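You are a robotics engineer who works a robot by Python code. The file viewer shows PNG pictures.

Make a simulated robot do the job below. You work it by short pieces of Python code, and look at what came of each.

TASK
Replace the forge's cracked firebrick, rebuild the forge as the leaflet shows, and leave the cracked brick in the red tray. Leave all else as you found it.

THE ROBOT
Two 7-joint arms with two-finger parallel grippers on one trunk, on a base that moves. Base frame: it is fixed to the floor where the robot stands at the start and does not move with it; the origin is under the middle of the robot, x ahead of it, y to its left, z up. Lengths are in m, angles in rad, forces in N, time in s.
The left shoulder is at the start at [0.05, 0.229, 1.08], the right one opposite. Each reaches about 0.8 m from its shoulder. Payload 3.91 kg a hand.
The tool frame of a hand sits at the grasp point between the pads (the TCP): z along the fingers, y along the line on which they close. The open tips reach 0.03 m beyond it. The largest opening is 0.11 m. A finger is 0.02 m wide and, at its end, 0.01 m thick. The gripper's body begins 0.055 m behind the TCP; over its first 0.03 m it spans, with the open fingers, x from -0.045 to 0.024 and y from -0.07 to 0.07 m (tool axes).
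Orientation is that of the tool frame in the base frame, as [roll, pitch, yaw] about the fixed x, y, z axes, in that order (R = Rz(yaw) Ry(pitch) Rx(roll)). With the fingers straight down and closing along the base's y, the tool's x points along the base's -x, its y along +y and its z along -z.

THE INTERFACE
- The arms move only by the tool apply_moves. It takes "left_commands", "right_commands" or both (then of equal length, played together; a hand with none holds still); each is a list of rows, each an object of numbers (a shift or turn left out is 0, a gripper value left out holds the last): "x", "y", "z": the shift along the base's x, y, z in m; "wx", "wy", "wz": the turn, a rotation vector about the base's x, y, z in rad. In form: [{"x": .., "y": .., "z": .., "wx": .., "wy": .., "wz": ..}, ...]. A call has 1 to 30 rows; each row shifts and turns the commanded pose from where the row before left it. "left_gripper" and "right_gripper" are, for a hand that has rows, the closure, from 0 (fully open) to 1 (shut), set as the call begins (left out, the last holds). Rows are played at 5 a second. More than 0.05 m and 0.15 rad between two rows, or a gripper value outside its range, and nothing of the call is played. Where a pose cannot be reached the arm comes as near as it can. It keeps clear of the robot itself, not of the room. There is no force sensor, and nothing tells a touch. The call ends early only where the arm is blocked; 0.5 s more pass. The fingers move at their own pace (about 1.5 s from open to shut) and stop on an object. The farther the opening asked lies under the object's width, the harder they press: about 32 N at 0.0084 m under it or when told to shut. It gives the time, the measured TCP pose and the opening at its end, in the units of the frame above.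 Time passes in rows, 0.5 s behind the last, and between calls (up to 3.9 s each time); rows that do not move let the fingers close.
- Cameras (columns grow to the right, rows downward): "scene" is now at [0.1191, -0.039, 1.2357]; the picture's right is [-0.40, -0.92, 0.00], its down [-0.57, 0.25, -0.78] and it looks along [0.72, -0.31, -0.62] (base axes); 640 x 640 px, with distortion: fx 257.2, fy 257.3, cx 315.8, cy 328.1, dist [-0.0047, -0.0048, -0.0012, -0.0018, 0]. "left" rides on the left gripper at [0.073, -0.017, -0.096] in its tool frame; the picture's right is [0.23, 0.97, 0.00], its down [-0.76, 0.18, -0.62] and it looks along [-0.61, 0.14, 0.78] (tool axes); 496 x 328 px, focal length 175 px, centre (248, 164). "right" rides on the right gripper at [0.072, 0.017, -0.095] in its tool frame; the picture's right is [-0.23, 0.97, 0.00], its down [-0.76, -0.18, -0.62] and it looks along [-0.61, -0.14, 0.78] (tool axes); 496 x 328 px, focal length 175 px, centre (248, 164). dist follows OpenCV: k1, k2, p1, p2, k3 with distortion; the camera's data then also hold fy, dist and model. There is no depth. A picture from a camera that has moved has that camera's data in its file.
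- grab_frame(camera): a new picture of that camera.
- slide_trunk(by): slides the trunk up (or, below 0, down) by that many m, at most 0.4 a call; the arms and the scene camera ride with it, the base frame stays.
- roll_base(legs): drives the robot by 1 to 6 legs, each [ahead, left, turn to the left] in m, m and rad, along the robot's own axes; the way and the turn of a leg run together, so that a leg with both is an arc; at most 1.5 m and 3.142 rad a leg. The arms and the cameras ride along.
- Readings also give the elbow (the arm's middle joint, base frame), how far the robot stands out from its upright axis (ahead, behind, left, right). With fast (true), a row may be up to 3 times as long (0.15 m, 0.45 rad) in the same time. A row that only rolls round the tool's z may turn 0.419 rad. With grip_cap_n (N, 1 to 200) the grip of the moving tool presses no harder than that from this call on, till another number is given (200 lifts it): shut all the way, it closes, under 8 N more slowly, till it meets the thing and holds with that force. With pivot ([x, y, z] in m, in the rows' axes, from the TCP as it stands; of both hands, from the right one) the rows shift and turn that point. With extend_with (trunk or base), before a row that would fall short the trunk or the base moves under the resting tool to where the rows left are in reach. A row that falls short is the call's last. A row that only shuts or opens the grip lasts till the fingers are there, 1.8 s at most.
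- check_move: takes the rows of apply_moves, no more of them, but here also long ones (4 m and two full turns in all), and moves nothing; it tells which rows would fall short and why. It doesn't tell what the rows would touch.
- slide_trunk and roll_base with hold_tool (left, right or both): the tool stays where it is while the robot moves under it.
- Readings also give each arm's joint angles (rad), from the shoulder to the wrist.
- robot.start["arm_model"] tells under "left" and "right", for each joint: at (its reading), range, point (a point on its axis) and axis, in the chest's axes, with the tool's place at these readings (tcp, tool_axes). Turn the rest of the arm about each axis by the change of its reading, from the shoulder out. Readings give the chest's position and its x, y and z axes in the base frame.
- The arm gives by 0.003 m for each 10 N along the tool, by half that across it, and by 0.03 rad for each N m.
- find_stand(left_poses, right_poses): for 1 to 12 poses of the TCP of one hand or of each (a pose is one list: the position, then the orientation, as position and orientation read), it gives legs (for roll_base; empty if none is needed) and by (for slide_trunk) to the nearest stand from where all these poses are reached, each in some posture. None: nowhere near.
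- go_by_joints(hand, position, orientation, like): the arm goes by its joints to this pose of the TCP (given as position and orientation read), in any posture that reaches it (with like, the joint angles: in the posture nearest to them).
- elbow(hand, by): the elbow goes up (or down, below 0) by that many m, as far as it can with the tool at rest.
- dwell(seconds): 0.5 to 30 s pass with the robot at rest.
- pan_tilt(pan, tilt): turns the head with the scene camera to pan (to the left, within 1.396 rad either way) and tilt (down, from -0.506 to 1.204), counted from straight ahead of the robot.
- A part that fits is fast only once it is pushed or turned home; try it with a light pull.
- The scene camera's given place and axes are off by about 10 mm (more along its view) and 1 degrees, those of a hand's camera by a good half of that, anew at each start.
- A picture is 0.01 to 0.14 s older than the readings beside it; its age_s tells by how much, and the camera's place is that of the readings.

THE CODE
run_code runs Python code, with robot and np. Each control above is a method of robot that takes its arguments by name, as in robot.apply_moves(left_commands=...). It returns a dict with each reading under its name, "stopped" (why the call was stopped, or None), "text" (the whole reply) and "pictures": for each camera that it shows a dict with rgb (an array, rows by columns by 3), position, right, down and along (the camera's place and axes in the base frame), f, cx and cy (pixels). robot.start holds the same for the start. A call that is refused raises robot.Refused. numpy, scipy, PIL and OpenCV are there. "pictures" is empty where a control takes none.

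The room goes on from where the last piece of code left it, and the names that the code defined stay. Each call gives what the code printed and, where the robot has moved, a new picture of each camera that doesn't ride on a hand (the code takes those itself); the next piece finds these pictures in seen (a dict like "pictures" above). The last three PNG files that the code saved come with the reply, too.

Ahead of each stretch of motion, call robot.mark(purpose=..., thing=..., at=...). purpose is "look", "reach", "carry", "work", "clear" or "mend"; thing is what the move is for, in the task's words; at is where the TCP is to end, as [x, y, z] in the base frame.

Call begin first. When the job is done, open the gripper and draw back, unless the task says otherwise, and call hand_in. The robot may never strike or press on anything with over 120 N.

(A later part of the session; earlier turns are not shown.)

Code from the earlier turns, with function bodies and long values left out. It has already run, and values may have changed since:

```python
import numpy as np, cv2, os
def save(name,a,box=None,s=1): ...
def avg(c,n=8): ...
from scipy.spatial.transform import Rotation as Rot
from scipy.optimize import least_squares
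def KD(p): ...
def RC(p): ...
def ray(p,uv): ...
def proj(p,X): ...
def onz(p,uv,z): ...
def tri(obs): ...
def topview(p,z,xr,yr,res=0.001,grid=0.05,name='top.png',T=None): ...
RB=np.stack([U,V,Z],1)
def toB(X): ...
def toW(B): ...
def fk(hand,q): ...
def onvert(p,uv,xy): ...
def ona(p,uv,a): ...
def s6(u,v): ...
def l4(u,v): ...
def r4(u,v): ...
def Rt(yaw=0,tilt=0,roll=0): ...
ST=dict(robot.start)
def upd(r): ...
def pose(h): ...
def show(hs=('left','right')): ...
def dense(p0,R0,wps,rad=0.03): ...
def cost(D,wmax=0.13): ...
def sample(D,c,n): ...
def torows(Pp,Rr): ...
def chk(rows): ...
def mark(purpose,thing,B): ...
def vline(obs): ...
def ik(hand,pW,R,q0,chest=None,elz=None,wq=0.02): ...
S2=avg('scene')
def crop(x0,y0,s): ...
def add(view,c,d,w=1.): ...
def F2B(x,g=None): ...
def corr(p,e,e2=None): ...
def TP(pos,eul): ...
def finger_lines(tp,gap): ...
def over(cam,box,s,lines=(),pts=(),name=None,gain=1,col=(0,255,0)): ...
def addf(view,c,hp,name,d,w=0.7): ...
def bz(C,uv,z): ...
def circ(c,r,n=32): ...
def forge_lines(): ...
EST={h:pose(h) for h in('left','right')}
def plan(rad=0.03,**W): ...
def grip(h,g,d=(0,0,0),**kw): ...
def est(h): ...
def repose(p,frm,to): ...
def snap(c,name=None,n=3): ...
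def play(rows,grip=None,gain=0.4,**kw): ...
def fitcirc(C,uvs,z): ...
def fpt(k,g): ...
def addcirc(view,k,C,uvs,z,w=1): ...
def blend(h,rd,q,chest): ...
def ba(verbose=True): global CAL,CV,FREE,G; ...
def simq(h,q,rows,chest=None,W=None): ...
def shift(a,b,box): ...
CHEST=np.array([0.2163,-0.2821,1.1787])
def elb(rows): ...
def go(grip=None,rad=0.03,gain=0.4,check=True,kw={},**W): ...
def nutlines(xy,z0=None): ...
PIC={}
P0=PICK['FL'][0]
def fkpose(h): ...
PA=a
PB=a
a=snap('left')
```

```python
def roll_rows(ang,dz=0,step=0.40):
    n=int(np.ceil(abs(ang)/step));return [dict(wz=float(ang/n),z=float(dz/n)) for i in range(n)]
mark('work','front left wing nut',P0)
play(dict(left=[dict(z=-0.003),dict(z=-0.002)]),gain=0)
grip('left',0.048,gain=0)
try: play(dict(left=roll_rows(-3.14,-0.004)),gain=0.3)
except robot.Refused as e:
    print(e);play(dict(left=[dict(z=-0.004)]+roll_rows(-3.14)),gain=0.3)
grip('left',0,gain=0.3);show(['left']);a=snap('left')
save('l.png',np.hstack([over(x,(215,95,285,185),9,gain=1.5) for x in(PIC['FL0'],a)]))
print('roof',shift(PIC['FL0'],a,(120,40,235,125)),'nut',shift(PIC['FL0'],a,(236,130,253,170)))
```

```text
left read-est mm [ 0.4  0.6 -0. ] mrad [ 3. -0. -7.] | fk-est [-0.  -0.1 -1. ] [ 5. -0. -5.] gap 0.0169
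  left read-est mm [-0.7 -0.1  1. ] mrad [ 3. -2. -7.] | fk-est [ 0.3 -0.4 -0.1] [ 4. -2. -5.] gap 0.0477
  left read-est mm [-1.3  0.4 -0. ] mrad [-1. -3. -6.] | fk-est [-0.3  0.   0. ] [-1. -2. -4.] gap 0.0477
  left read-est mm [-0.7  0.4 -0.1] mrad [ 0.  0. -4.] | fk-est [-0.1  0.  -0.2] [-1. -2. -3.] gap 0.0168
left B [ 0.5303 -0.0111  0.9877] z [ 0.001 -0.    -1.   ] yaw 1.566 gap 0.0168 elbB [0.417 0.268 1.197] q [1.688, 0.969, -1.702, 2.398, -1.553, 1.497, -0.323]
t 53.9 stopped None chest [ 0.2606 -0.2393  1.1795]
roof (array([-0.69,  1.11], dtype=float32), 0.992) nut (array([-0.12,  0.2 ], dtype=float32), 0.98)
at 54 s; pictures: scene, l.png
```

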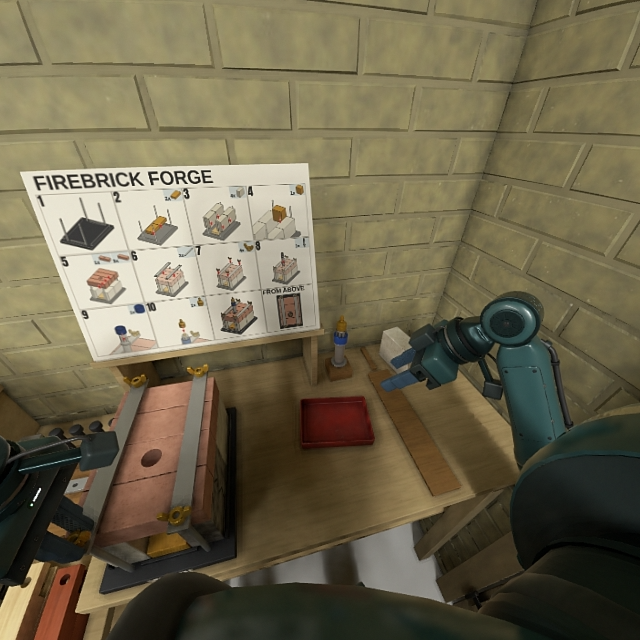

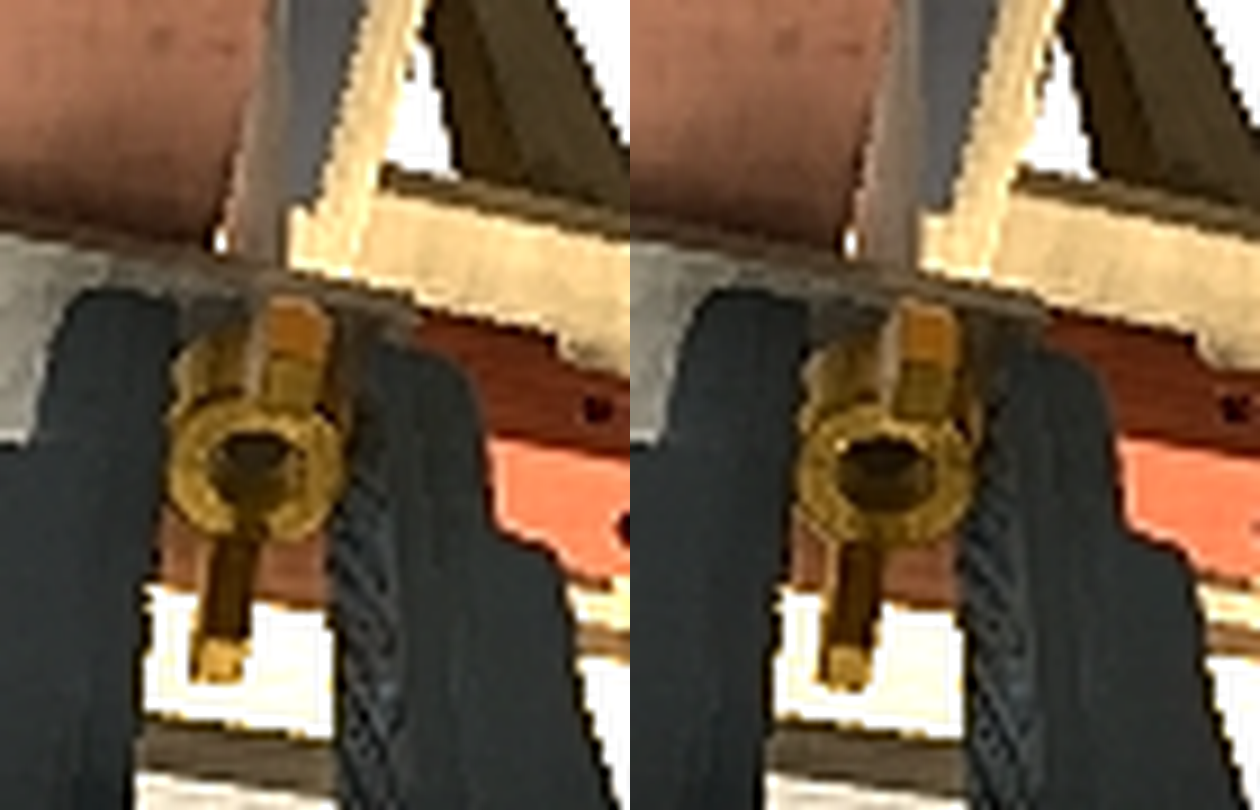

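```python
a=snap('left',None,8)
def gray(p): return cv2.cvtColor(p['rgb'],cv2.COLOR_RGB2GRAY).astype(np.float32)
def mshift(A,B,poly,ch=None,mode=cv2.MOTION_TRANSLATION,M0=None):
    m=np.zeros(A['rgb'].shape[:2],np.uint8);cv2.fillPoly(m,[np.int32(poly)],255)
    f=(lambda p:gray(p)) if ch is None else ch
    M=np.eye(3 if mode==cv2.MOTION_HOMOGRAPHY else 2,3,dtype=np.float32) if M0 is None else np.float32(M0)
    cc,M=cv2.findTransformECC(f(A),f(B),M,mode,(3,200,1e-7),m,3);return M,cc
rect=lambda x0,y0,x1,y1:[(x0,y0),(x1,y0),(x1,y1),(x0,y1)]
A=PIC['FL0']
for n,b in dict(barL=(185,108,222,126),barend=(255,124,264,132),rod=(236,100,250,122),wingtip=(235,163,245,174),nearwing=(243,126,254,142),hub=(235,139,253,157),finger=(205,135,225,170)).items():
    M,cc=mshift(A,a,rect(*b));print(n,M[:,2].round(2),round(cc,3))
M,cc=mshift(A,a,[(20,0),(255,0),(236,122),(20,75)],mode=cv2.MOTION_HOMOGRAPHY);print(cc)
for uv in[(246,135),(245,147)]:
    x=M@[*uv,1];print(uv,x[:2]/x[2]-uv)
```

```text
barL [1.59 1.08] 0.996
barend [4.8  1.59] 0.979
rod [0.08 0.29] 0.975
wingtip [-0.33  0.71] 0.992
nearwing [0.31 0.39] 0.796
hub [-0.03  0.62] 0.923
finger [-0.    0.35] 0.995
0.9955219537376586
(246, 135) [0.4855 0.6541]
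(245, 147) [0.6541 0.7896]
at 54 s; pictures: none, as the robot has not moved
```

```python
play(dict(left=[dict(z=0.003)]+roll_rows(3.14,0,0.3)),gain=0);show(['left']);a=snap('left',None,6)
save('l.png',np.hstack([over(x,(215,95,285,185),9,gain=1.5) for x in(PB,a)]))
for n,b in dict(nut=(235,130,253,172),finger=(205,135,225,170)).items():
    M,cc=mshift(PB,a,rect(*b));print(n,M[:,2].round(2),round(cc,3))
M,cc=mshift(PB,a,[(255,100),(470,150),(440,200),(300,190),(290,130),(255,125)],mode=cv2.MOTION_HOMOGRAPHY);x=M@[246,135,1];print(cc,x[:2]/x[2]-[246,135])
```

```text
left read-est mm [ 1.2  1.5 -1.8] mrad [ 4. -2. -1.] | fk-est [-0.2  0.2 -1.6] [ 2. -2.  1.] gap 0.0168
left B [ 0.5321 -0.01    0.989 ] z [ 0.001  0.004 -1.   ] yaw -1.576 gap 0.0168 elbB [0.419 0.267 1.203] q [1.728, 0.965, -1.733, 2.398, -1.536, 1.485, 2.82]
t 56.7 stopped None chest [ 0.2612 -0.2394  1.1771]
nut [0.02 0.43] 0.958
finger [0.03 0.  ] 0.999
0.9901233426437395 [-0.1286  0.3212]
at 57 s; pictures: scene, l.png
```

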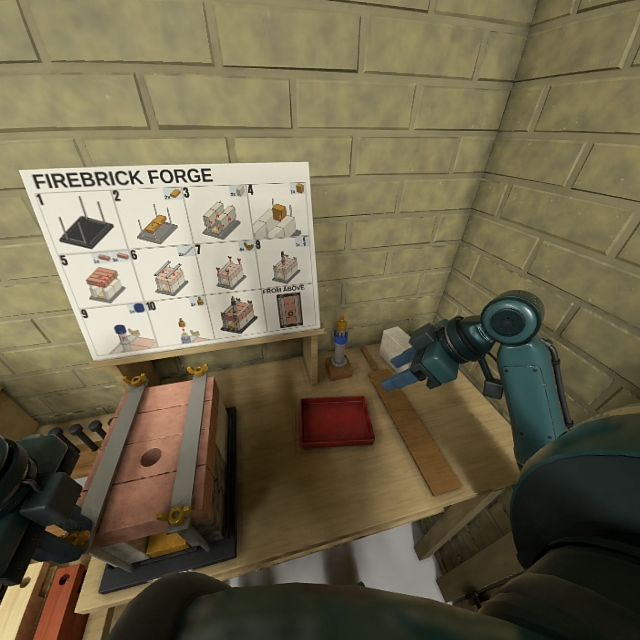

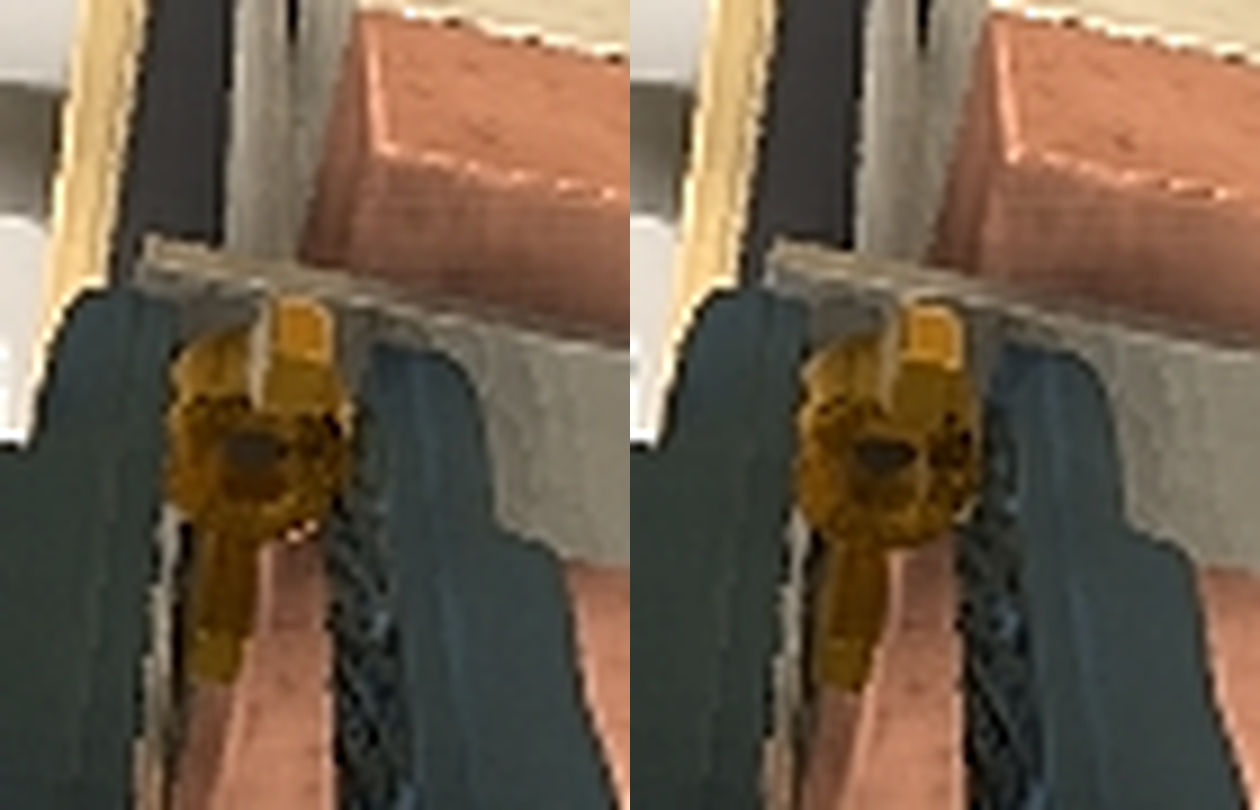

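```python
grip('left',0.05,(0,0,-0.003),gain=0.3)
play(dict(left=roll_rows(-4.71)),gain=0.4);a0=snap('left')
grip('left',0,gain=0.3);show(['left']);a=snap('left');PW=est('left')
go(left=[(PW+[0,0,0.006],None,0.003)],check=False,gain=0);b=snap('left')
save('l.png',np.hstack([over(x,(205,105,290,185),7,gain=1.5) for x in(a0,a,b)]))
```

```text
left read-est mm [-0.4  0.7  0.7] mrad [ 4. -2. -1.] | fk-est [-1.2 -0.5  0.9] [ 2.  0. -1.] gap 0.0499
  left read-est mm [-0.5  0.5 -0.2] mrad [-4.  1.  0.] | fk-est [-0.   0.1  0.2] [-4.  1.  1.] gap 0.0499
  left read-est mm [-0.6  0.3 -0.3] mrad [-2.  0.  0.] | fk-est [-0.5 -0.2  0.2] [-2.  1. -1.] gap 0.0364
left B [ 0.5299 -0.0111  0.9878] z [-0.002 -0.005 -1.   ] yaw -0.002 gap 0.0364 elbB [0.419 0.27  1.198] q [1.679, 0.972, -1.688, 2.398, -1.546, 1.504, -1.895]
t 61.1 stopped None chest [ 0.2615 -0.241   1.1787]
  left read-est mm [-0.4  0.3 -6.3] mrad [-2.  2.  0.] | fk-est [-0.3 -0.1 -5.1] [-1.  0.  0.] gap 0.0364
at 62 s; pictures: scene, l.png
```

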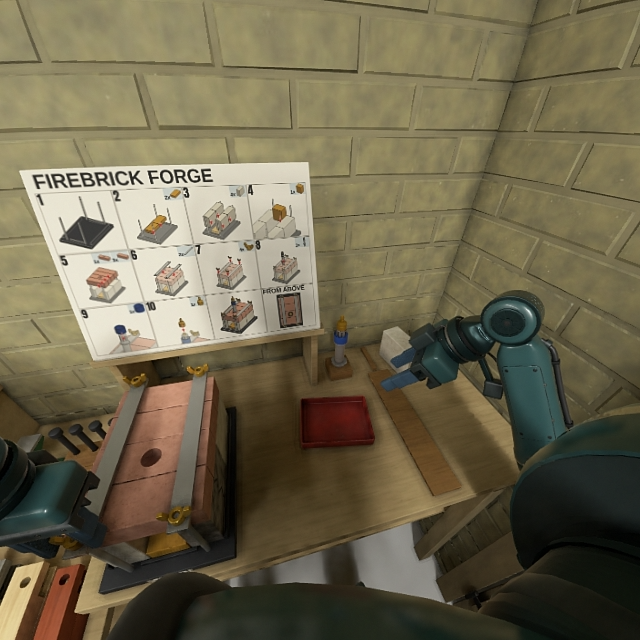

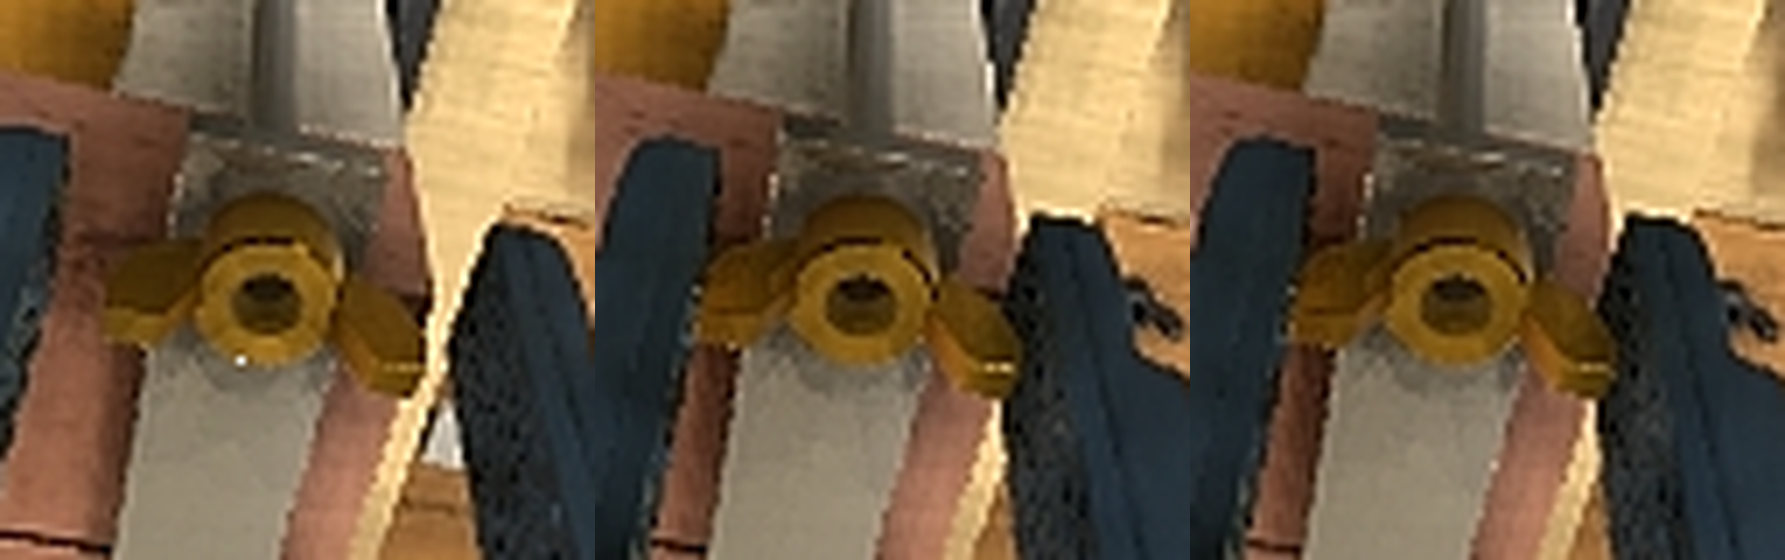

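```python
go(left=[(PW+[0,0,0.010],None,0.002)],check=False,gain=0);c_=snap('left')
save('l.png',np.hstack([over(x,(205,105,290,185),7,gain=1.5) for x in(a,b,c_)]))
print(mshift(a,c_,rect(230,135,260,160)))
```

```text
left read-est mm [ 0.   0.4 -5.3] mrad [-3.  2.  0.] | fk-est [-0.7 -0.2 -4.8] [-0.  2. -1.] gap 0.0365
(array([[ 1.    ,  0.    , -0.1985],
       [ 0.    ,  1.    , -3.1971]], dtype=float32), 0.9336605614320729)
at 63 s; pictures: scene, l.png
```

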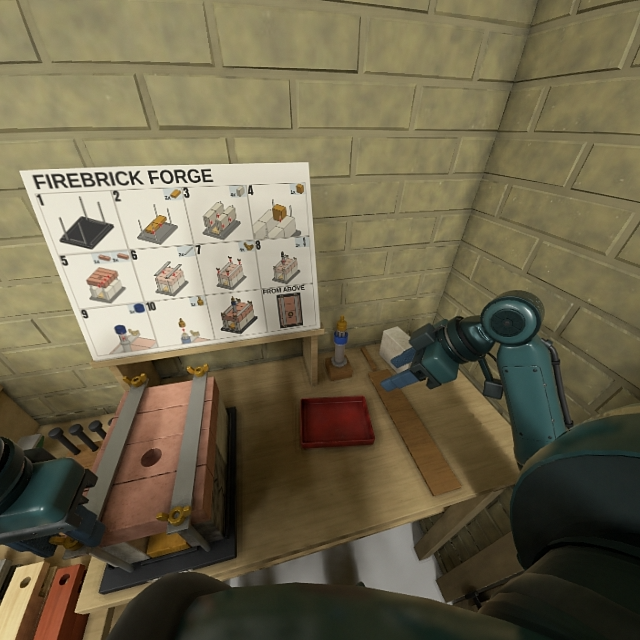

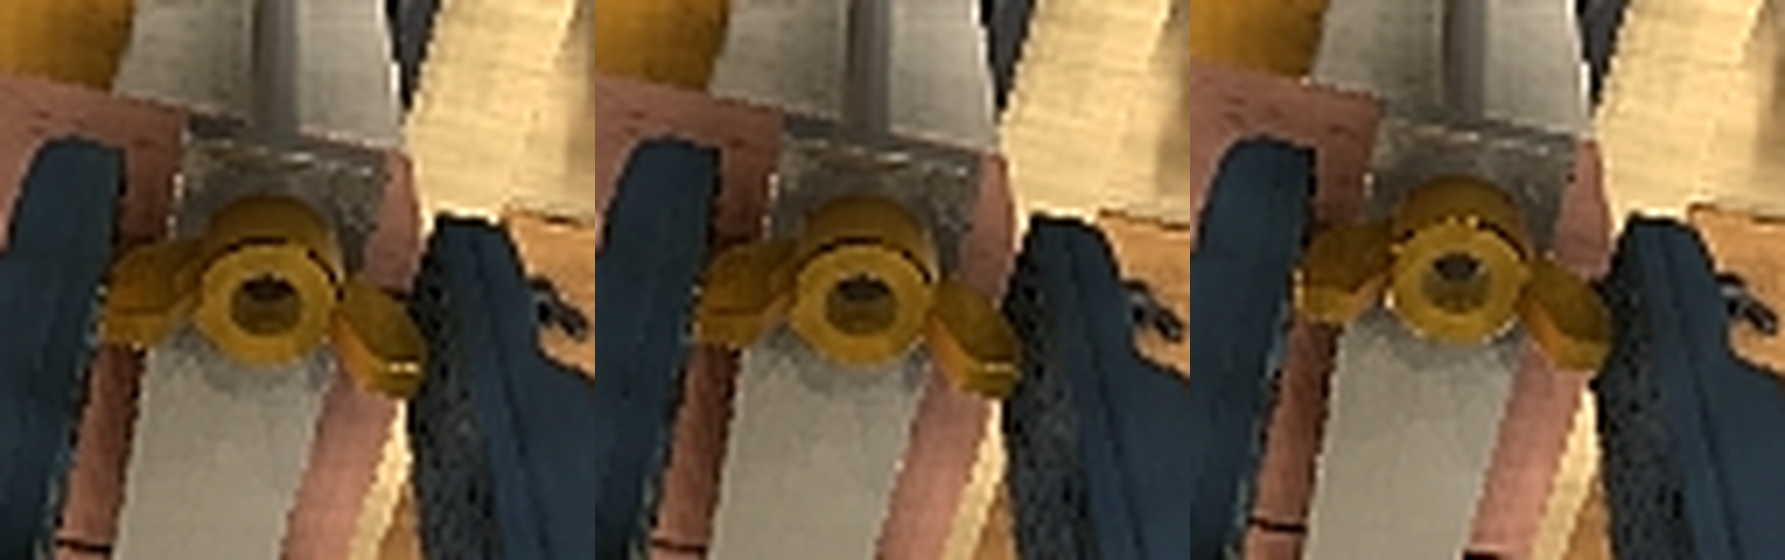

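```python
play(dict(left=[dict(z=-0.0015)]+roll_rows(4.71,0,0.3)),gain=0);show(['left']);a=snap('left',None,6)
save('l.png',np.hstack([over(x,(205,105,290,185),7,gain=1.5) for x in(c_,a)]))
```

```text
left read-est mm [ 0.5  2.2 -2.4] mrad [ 1. -6.  1.] | fk-est [ 0.7  0.4 -3.8] [ 4. -6.  1.] gap 0.0363
left B [ 0.5309 -0.0092  0.9942] z [ 0.004  0.003 -1.   ] yaw -1.574 gap 0.0363 elbB [0.419 0.267 1.212] q [1.751, 0.962, -1.751, 2.398, -1.529, 1.478, 2.82]
t 66.9 stopped None chest [ 0.2607 -0.24    1.1811]
at 67 s; pictures: scene, l.png
```

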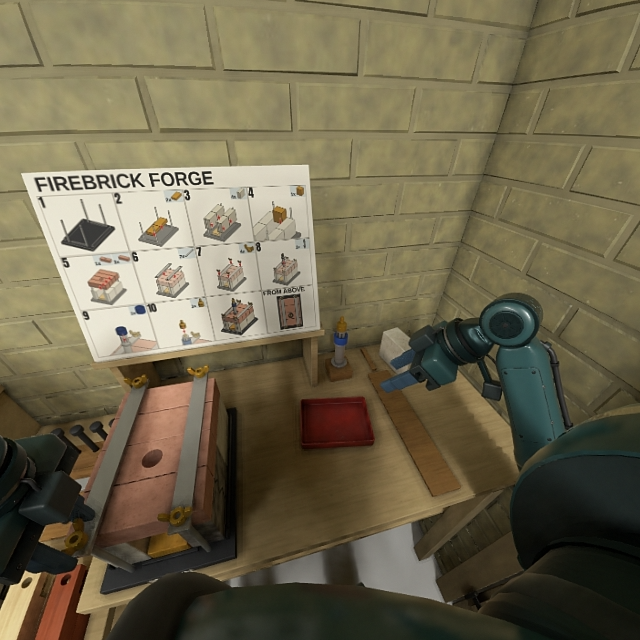

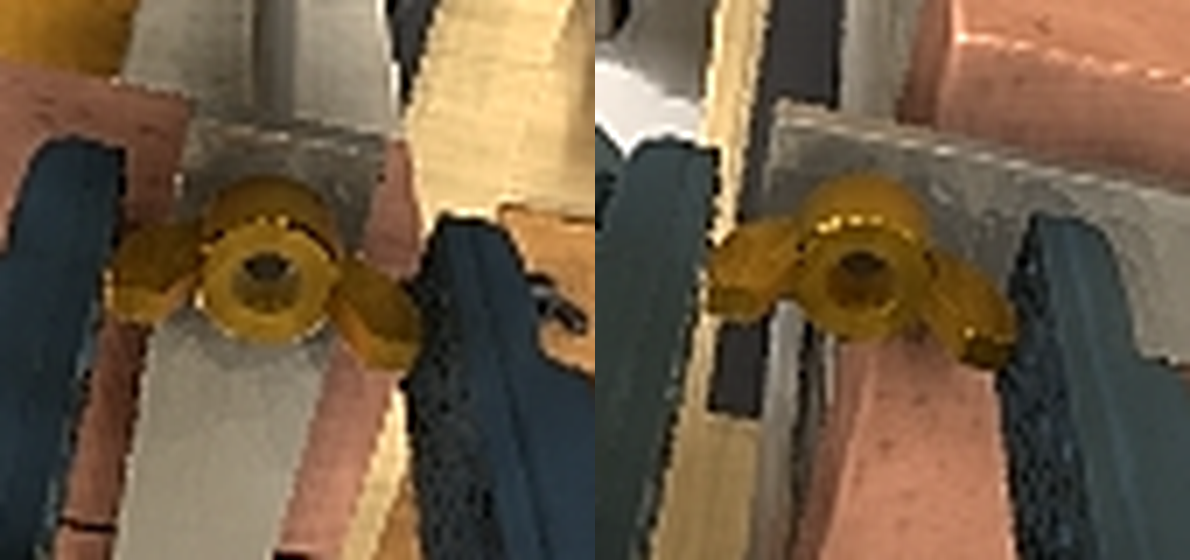

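```python
from scipy.ndimage import map_coordinates,gaussian_filter
def patch(o,e1,e2,st=0.0007):
    n1=max(2,int(np.linalg.norm(e1)/st));n2=max(2,int(np.linalg.norm(e2)/st))
    s,t=np.meshgrid(np.linspace(0,1,n1),np.linspace(0,1,n2));return np.array(o)+s.reshape(-1,1)*np.array(e1)+t.reshape(-1,1)*np.array(e2)
def fproj(p,X):
    Xc=(X-p['position'])@RC(p).T;return np.stack([p['f']*Xc[:,0]/Xc[:,2]+p['cx'],p['f']*Xc[:,1]/Xc[:,2]+p['cy']],1)
def samp(g,uv): return map_coordinates(g,[uv[:,1]-.5,uv[:,0]-.5],order=1,mode='nearest')
def align(A,B,patches,e0=np.zeros(6),sig=(2.0,0.8),prior=(.004,.008)):
    e=np.array(e0,float);Xs=[toW(p) for p in patches]
    for sg in sig:
        ga=gaussian_filter(gray(A),sg);gb=gaussian_filter(gray(B),sg)
        ref=[]
        for X in Xs:
            r=samp(ga,fproj(A,X));ref.append((r-r.mean())/(r.std()+2))
        def f(e):
            Bc=corr(B,e);o=[]
            for X,r in zip(Xs,ref):
                v=samp(gb,fproj(Bc,X));o.append(((v-v.mean())/(v.std()+2)-r)/np.sqrt(len(r))*30)
            o.append((e-e0)/np.repeat(prior,3));return np.concatenate(o)
        s=least_squares(f,e,x_scale=0.001,diff_step=None,loss='soft_l1');e=s.x
    return corr(B,e),e,s.cost
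PC=snap('left',None,10)
zr=G['zr'];zb_=zr+G['bt'];bl_=G['cb']+G['W']
pts=[patch([0.555,bl_,zr-0.05],[0.06,0,0],[0,0,0.05]),patch([0.615,bl_,zr-0.05],[0.06,0,0],[0,0,0.05]),patch([0.531,bl_,zr-0.05],[0.03,0,0],[0,0,0.05]),
     patch([0.562,0.003,zr],[0.05,0,0],[0,0.012,0]),patch([0.562,0.0,zb_],[0.05,0,0],[0,0.005,0]),patch([0.61,-0.085,zr],[0.035,0,0],[0,0.04,0]),patch([0.51,0.015,0.814],[0.06,0,0],[0,0.025,0])]
A=dict(PB);A['position']=PB['position']-[0,0,0.0033]
B=dict(PC);B['position']=PC['position']-[0,0,0.0033]
Bc,e,cst=align(A,B,pts);print(e,cst,toB(Bc['position']-A['position']))
save('l.png',np.hstack([over(x,(230,122,262,165),18,[circ([0.5311,-0.0113,0.9685],0.0085),circ([0.5311,-0.0113,0.9685],0.004),circ([0.5311,-0.0113,0.9553],0.0085)],gain=1.8) for x in(A,Bc)]))
Sx=avg('scene',10)
save('s.png',np.hstack([over(Sx,(195,235,262,298),12),over(S2,(195,234,262,297),12)]))
over(snap('right',None,6),(0,0,496,328),2.5,name='r.png');
```

```text
[-0.0013 -0.0011 -0.0017 -0.0022  0.0047 -0.0012] 295.9777092017237 [-0.      0.0007  0.0051]
at 67 s; pictures: l.png, s.png, r.png
```

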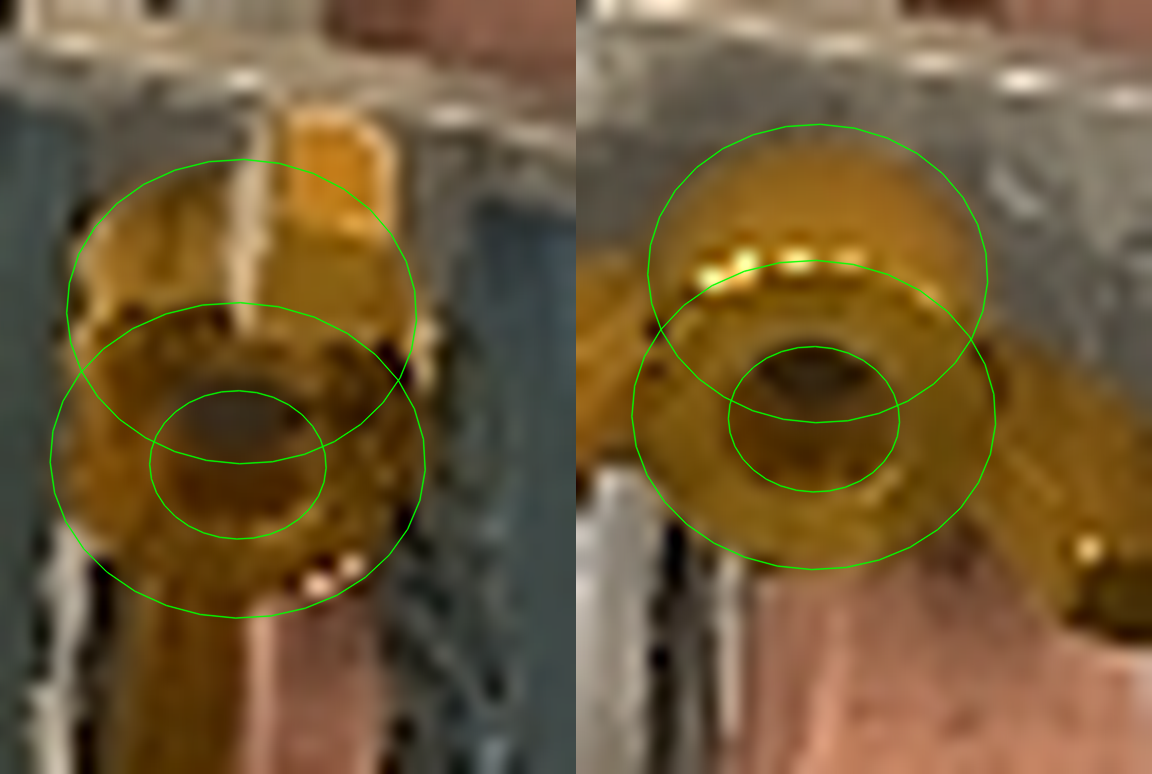

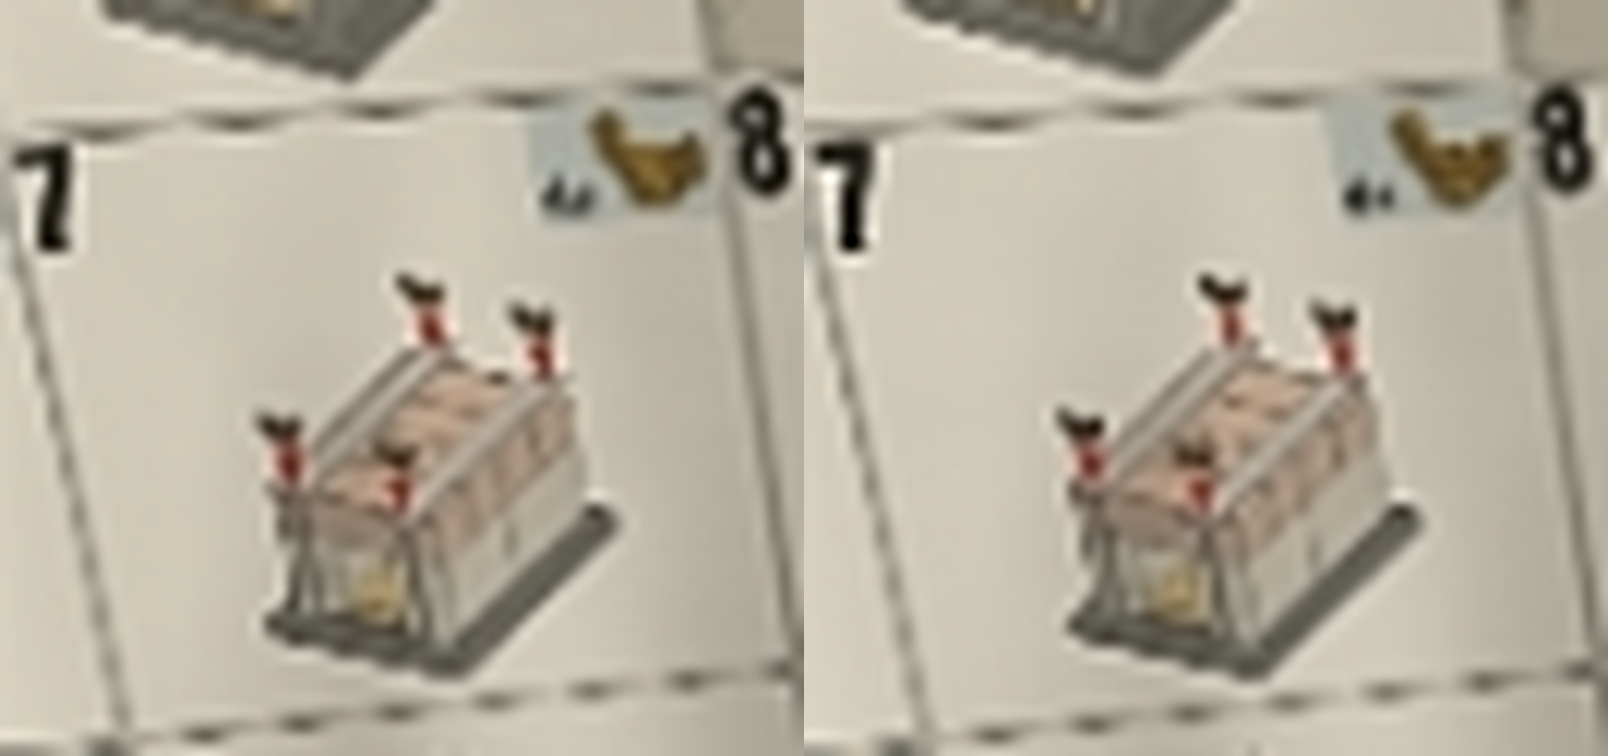

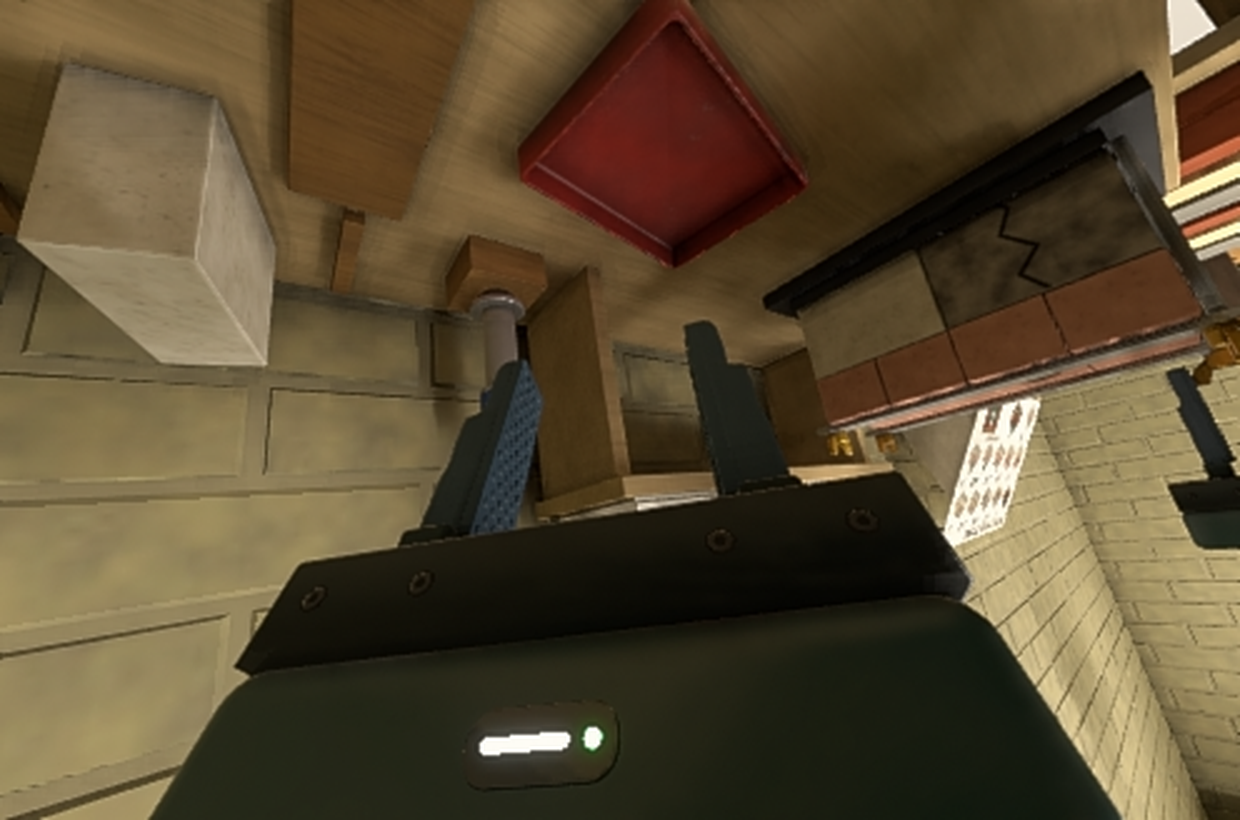

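```python
SC175=Sx
e=est('left');print(e,P0)
grip('left',0.05,(0,0,-0.0035),gain=0.3)
e=est('left')
play(dict(left=roll_rows(-4.71,P0[2]+0.001-e[2])),gain=0.4)
grip('left',0,gain=0.3)
play(dict(left=[dict(z=0.0035)]+roll_rows(4.71,0,0.35)),gain=0);show(['left']);PD=snap('left',None,8)
B=dict(PD);B['position']=PD['position']-[0,0,0.003]
Bc,e,cst=align(A,B,pts);print(e,cst,toB(Bc['position']-A['position']))
save('l.png',np.hstack([over(x,(228,122,262,178),16,[circ([0.5311,-0.0113,0.9685],0.0085),circ([0.5311,-0.0113,0.9685],0.004),circ([0.5311,-0.0113,0.9553],0.0085)],gain=1.8) for x in(A,Bc)]))
```

```text
[ 0.5304 -0.0114  0.9966] [ 0.5312 -0.0116  0.9878]
  left read-est mm [-0.6 -0.   0.1] mrad [ 1. -6.  1.] | fk-est [ 0.2  0.2 -1.8] [ 3. -3.  4.] gap 0.0504
  left read-est mm [-0.2  1.   1. ] mrad [-4. -4. -5.] | fk-est [-0.2 -0.3 -0.6] [-2. -3. -6.] gap 0.0504
  left read-est mm [-0.   1.3  1. ] mrad [ 0. -4.  2.] | fk-est [ 0.3  0.3 -0.6] [ 1. -1.  1.] gap 0.0168
  left read-est mm [ 0.8  1.8 -1.8] mrad [ 7. -5. 10.] | fk-est [ 0.6  0.1 -1.9] [ 7. -5.  9.] gap 0.0168
left B [ 0.5311 -0.0093  0.9905] z [ 0.003  0.007 -1.   ] yaw -1.566 gap 0.0168 elbB [0.419 0.265 1.21 ] q [1.756, 0.96, -1.761, 2.398, -1.531, 1.473, 2.829]
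t 75.1 stopped None chest [ 0.2621 -0.2411  1.1786]
[-0.0009  0.0009 -0.0004  0.0046  0.0114 -0.0078] 52.713291635587964 [-0.0005 -0.0001  0.0017]
at 75 s; pictures: scene, l.png
```

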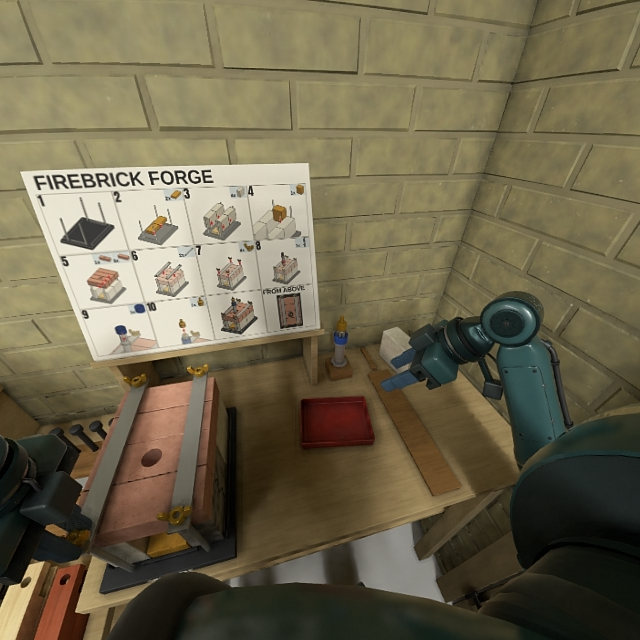

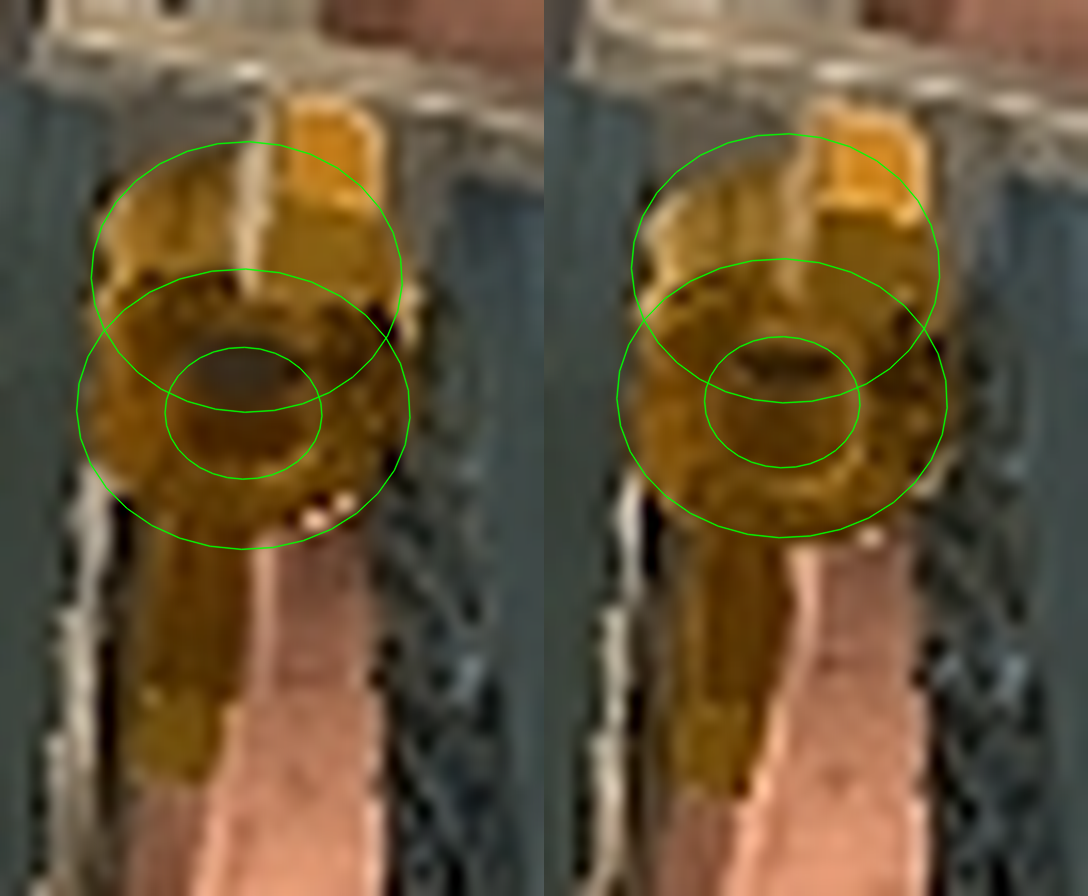

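```python
PITCH=0.00125
def resid(h): return toB(0.4*pose(h)[0]+0.6*fkpose(h)[0]-EST[h][0])
def absrow(h,B,R):
    d=toW(B)-EST[h][0];w=(R*EST[h][1].inv()).as_rotvec()
    return dict(x=float(d[0]),y=float(d[1]),z=float(d[2]),wx=float(w[0]),wy=float(w[1]),wz=float(w[2]))
def yawof(h):
    M=RB.T@EST[h][1].as_matrix();return np.arctan2(-M[0,1],M[1,1])
def stroke(h,xy,z,yend,ang,pull=0.003):
    "open at yaw yend, roll back by ang, shut at height z, turn by ang"
    play({h:[absrow(h,[*xy,z],Rt(yend))]},grip={h:0.048},gain=0.2)
    play({h:roll_rows(-ang)},gain=0.4)
    play({h:[absrow(h,[*xy,z],Rt(yend-ang))]},grip={h:0},gain=0)
    r0=resid(h)
    play({h:[dict(z=pull)]+roll_rows(ang,PITCH*ang/2/np.pi,0.4)},gain=0)
    return resid(h)[2]-r0[2]
AX={'FL':np.array([0.5309,-0.0112])};TURN={'FL':2.5};Y3=1.5*np.pi
ims=[]
for i in range(3):
    d=stroke('left',AX['FL'],P0[2]+PITCH*TURN['FL'],Y3,Y3);TURN['FL']+=0.75
    print('turns',TURN['FL'],'held back mm',round(-d*1e3,1));ims.append(snap('left'))
    if d>-0.0013: break
save('l.png',np.hstack([over(x,(215,110,280,180),8,gain=1.6) for x in ims]))
```

```text
left read-est mm [1.  0.6 0.4] mrad [-2.  1.  3.] | fk-est [ 0.2 -0.1  0.3] [-2. -0.  7.] gap 0.0478
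  left read-est mm [ 0.9  0.6 -0. ] mrad [-2. -1. -2.] | fk-est [0.  0.  1.8] [0. 0. 1.] gap 0.0478
  left read-est mm [1.1 0.9 0.2] mrad [ 1. -1. -1.] | fk-est [0.3 0.  2.3] [-0.  0.  1.] gap 0.0364
  left read-est mm [ 0.8  0.4 -1.5] mrad [ 0. -2.  4.] | fk-est [ 0.5 -0.  -0.8] [ 1. -2.  7.] gap 0.0364
turns 3.25 held back mm 2.5
  left read-est mm [1.2 0.5 1.7] mrad [ 0. -2.  4.] | fk-est [0.7 0.3 1.8] [ 2. -2.  6.] gap 0.0475
  left read-est mm [ 0.4 -0.1  0.6] mrad [ 3.  1. -2.] | fk-est [ 0.1 -0.5 -0.5] [ 3. -1. -1.] gap 0.0475
  left read-est mm [0.8 0.3 1.2] mrad [ 5.  1. -1.] | fk-est [ 0.5 -0.2 -0.2] [ 5. -1. -1.] gap 0.0171
  left read-est mm [-1.2  0.9 -2.1] mrad [ 2. -5. 10.] | fk-est [ 0.4 -0.3 -1.9] [ 3. -2. 11.] gap 0.017
turns 4.0 held back mm 2.4
  left read-est mm [ 0.8 -0.1  0.9] mrad [2. 1. 3.] | fk-est [ 0.9 -1.1  1.4] [ 1. -4.  5.] gap 0.0479
  left read-est mm [-0.6  0.9  0.4] mrad [-4. -1. -3.] | fk-est [-0.1 -0.2  0.6] [-4. -0. -2.] gap 0.0479
  left read-est mm [-0.4  0.5 -0.1] mrad [5. 0. 0.] | fk-est [ 0.1 -0.1  0.5] [ 3. -0.  3.] gap 0.0366
  left read-est mm [ 0.3  0.1 -0.3] mrad [ 4. -6.  6.] | fk-est [-0.9 -0.4  0.4] [ 2. -4.  7.] gap 0.0366
turns 4.75 held back mm 0.1
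at 97 s; pictures: scene, l.png
```

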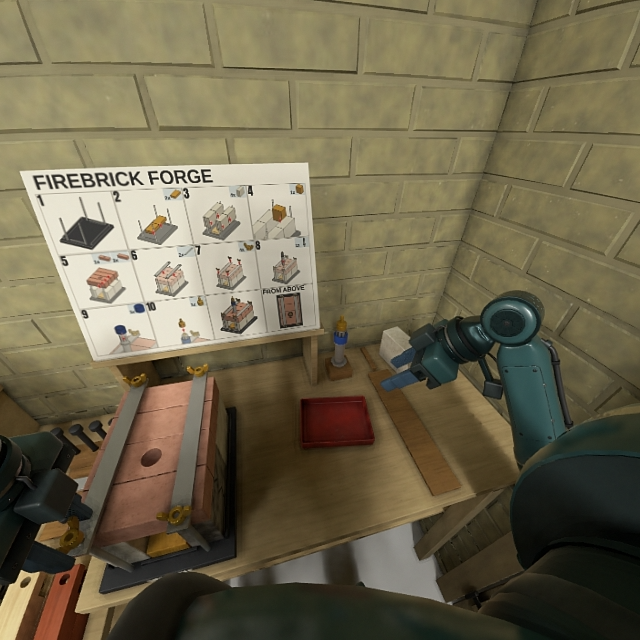

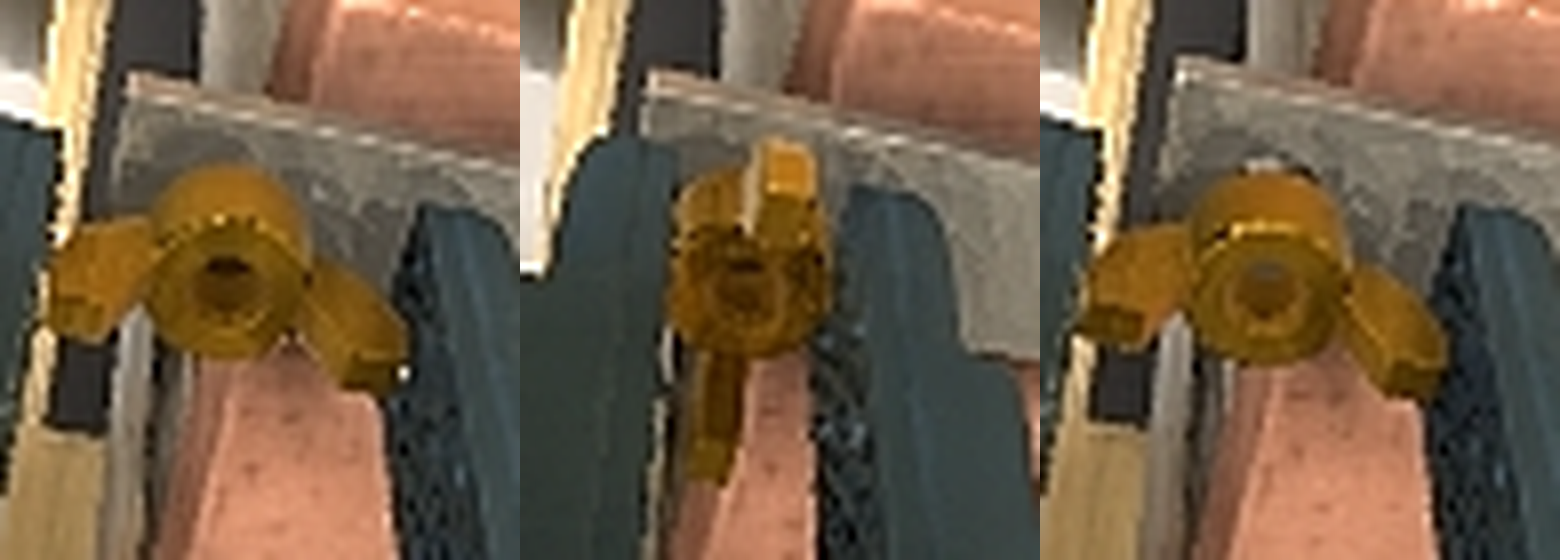

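```python
FREEPIC=ims[-1];FREEPOSE=est('left');print(FREEPOSE)
PARK={'FL':np.array([0.63,-0.222]),'FR':np.array([0.555,-0.222])}
mark('carry','front left wing nut',[*PARK['FL'],0.832])
go(left=[([*AX['FL'],1.025],None,0.012)],check=False)
C=snap('left','L7',5)
over(C,(205,75,290,185),10,[circ([*AX['FL'],0.9553],0.004),circ([*AX['FL'],0.9625],0.004)],name='l.png',gain=1.4)
go(left=[([0.58,-0.12,1.04],Rt(np.pi)),([*PARK['FL'],1.0],Rt(np.pi/2)),([*PARK['FL'],0.85],Rt(np.pi/2))],rad=0.04);show(['left'])
C=snap('left','L8',3);over(C,(0,0,496,240),2.5,forge_lines(),name='l2.png',gain=1.2);
```

```text
[ 0.5309 -0.0112  0.9968]
  left read-est mm [-0.7  0.5  0.7] mrad [ 4. -6.  4.] | fk-est [-0.1 -0.6  1.2] [ 3. -6.  3.] gap 0.0366
left n 30 elbow b min 0.060 z min 1.124 end [0.57  0.06  1.124] q [ 1.41  0.11 -1.84  1.66 -1.76  1.3  -0.14]
  left read-est mm [ 0.8 -0.3 -1.3] mrad [-5. -3. -1.] | fk-est [ 0.2 -0.7 -1.6] [-6. -4. -0.] gap 0.0366
left B [ 0.6308 -0.2223  0.8487] z [ 0.003 -0.005 -1.   ] yaw 1.570 gap 0.0366 elbB [0.569 0.062 1.124] q [1.405, 0.113, -1.841, 1.665, -1.772, 1.297, -0.141]
t 105.1 stopped None chest [ 0.2613 -0.2392  1.1776]
at 105 s; pictures: scene, l.png, l2.png
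```

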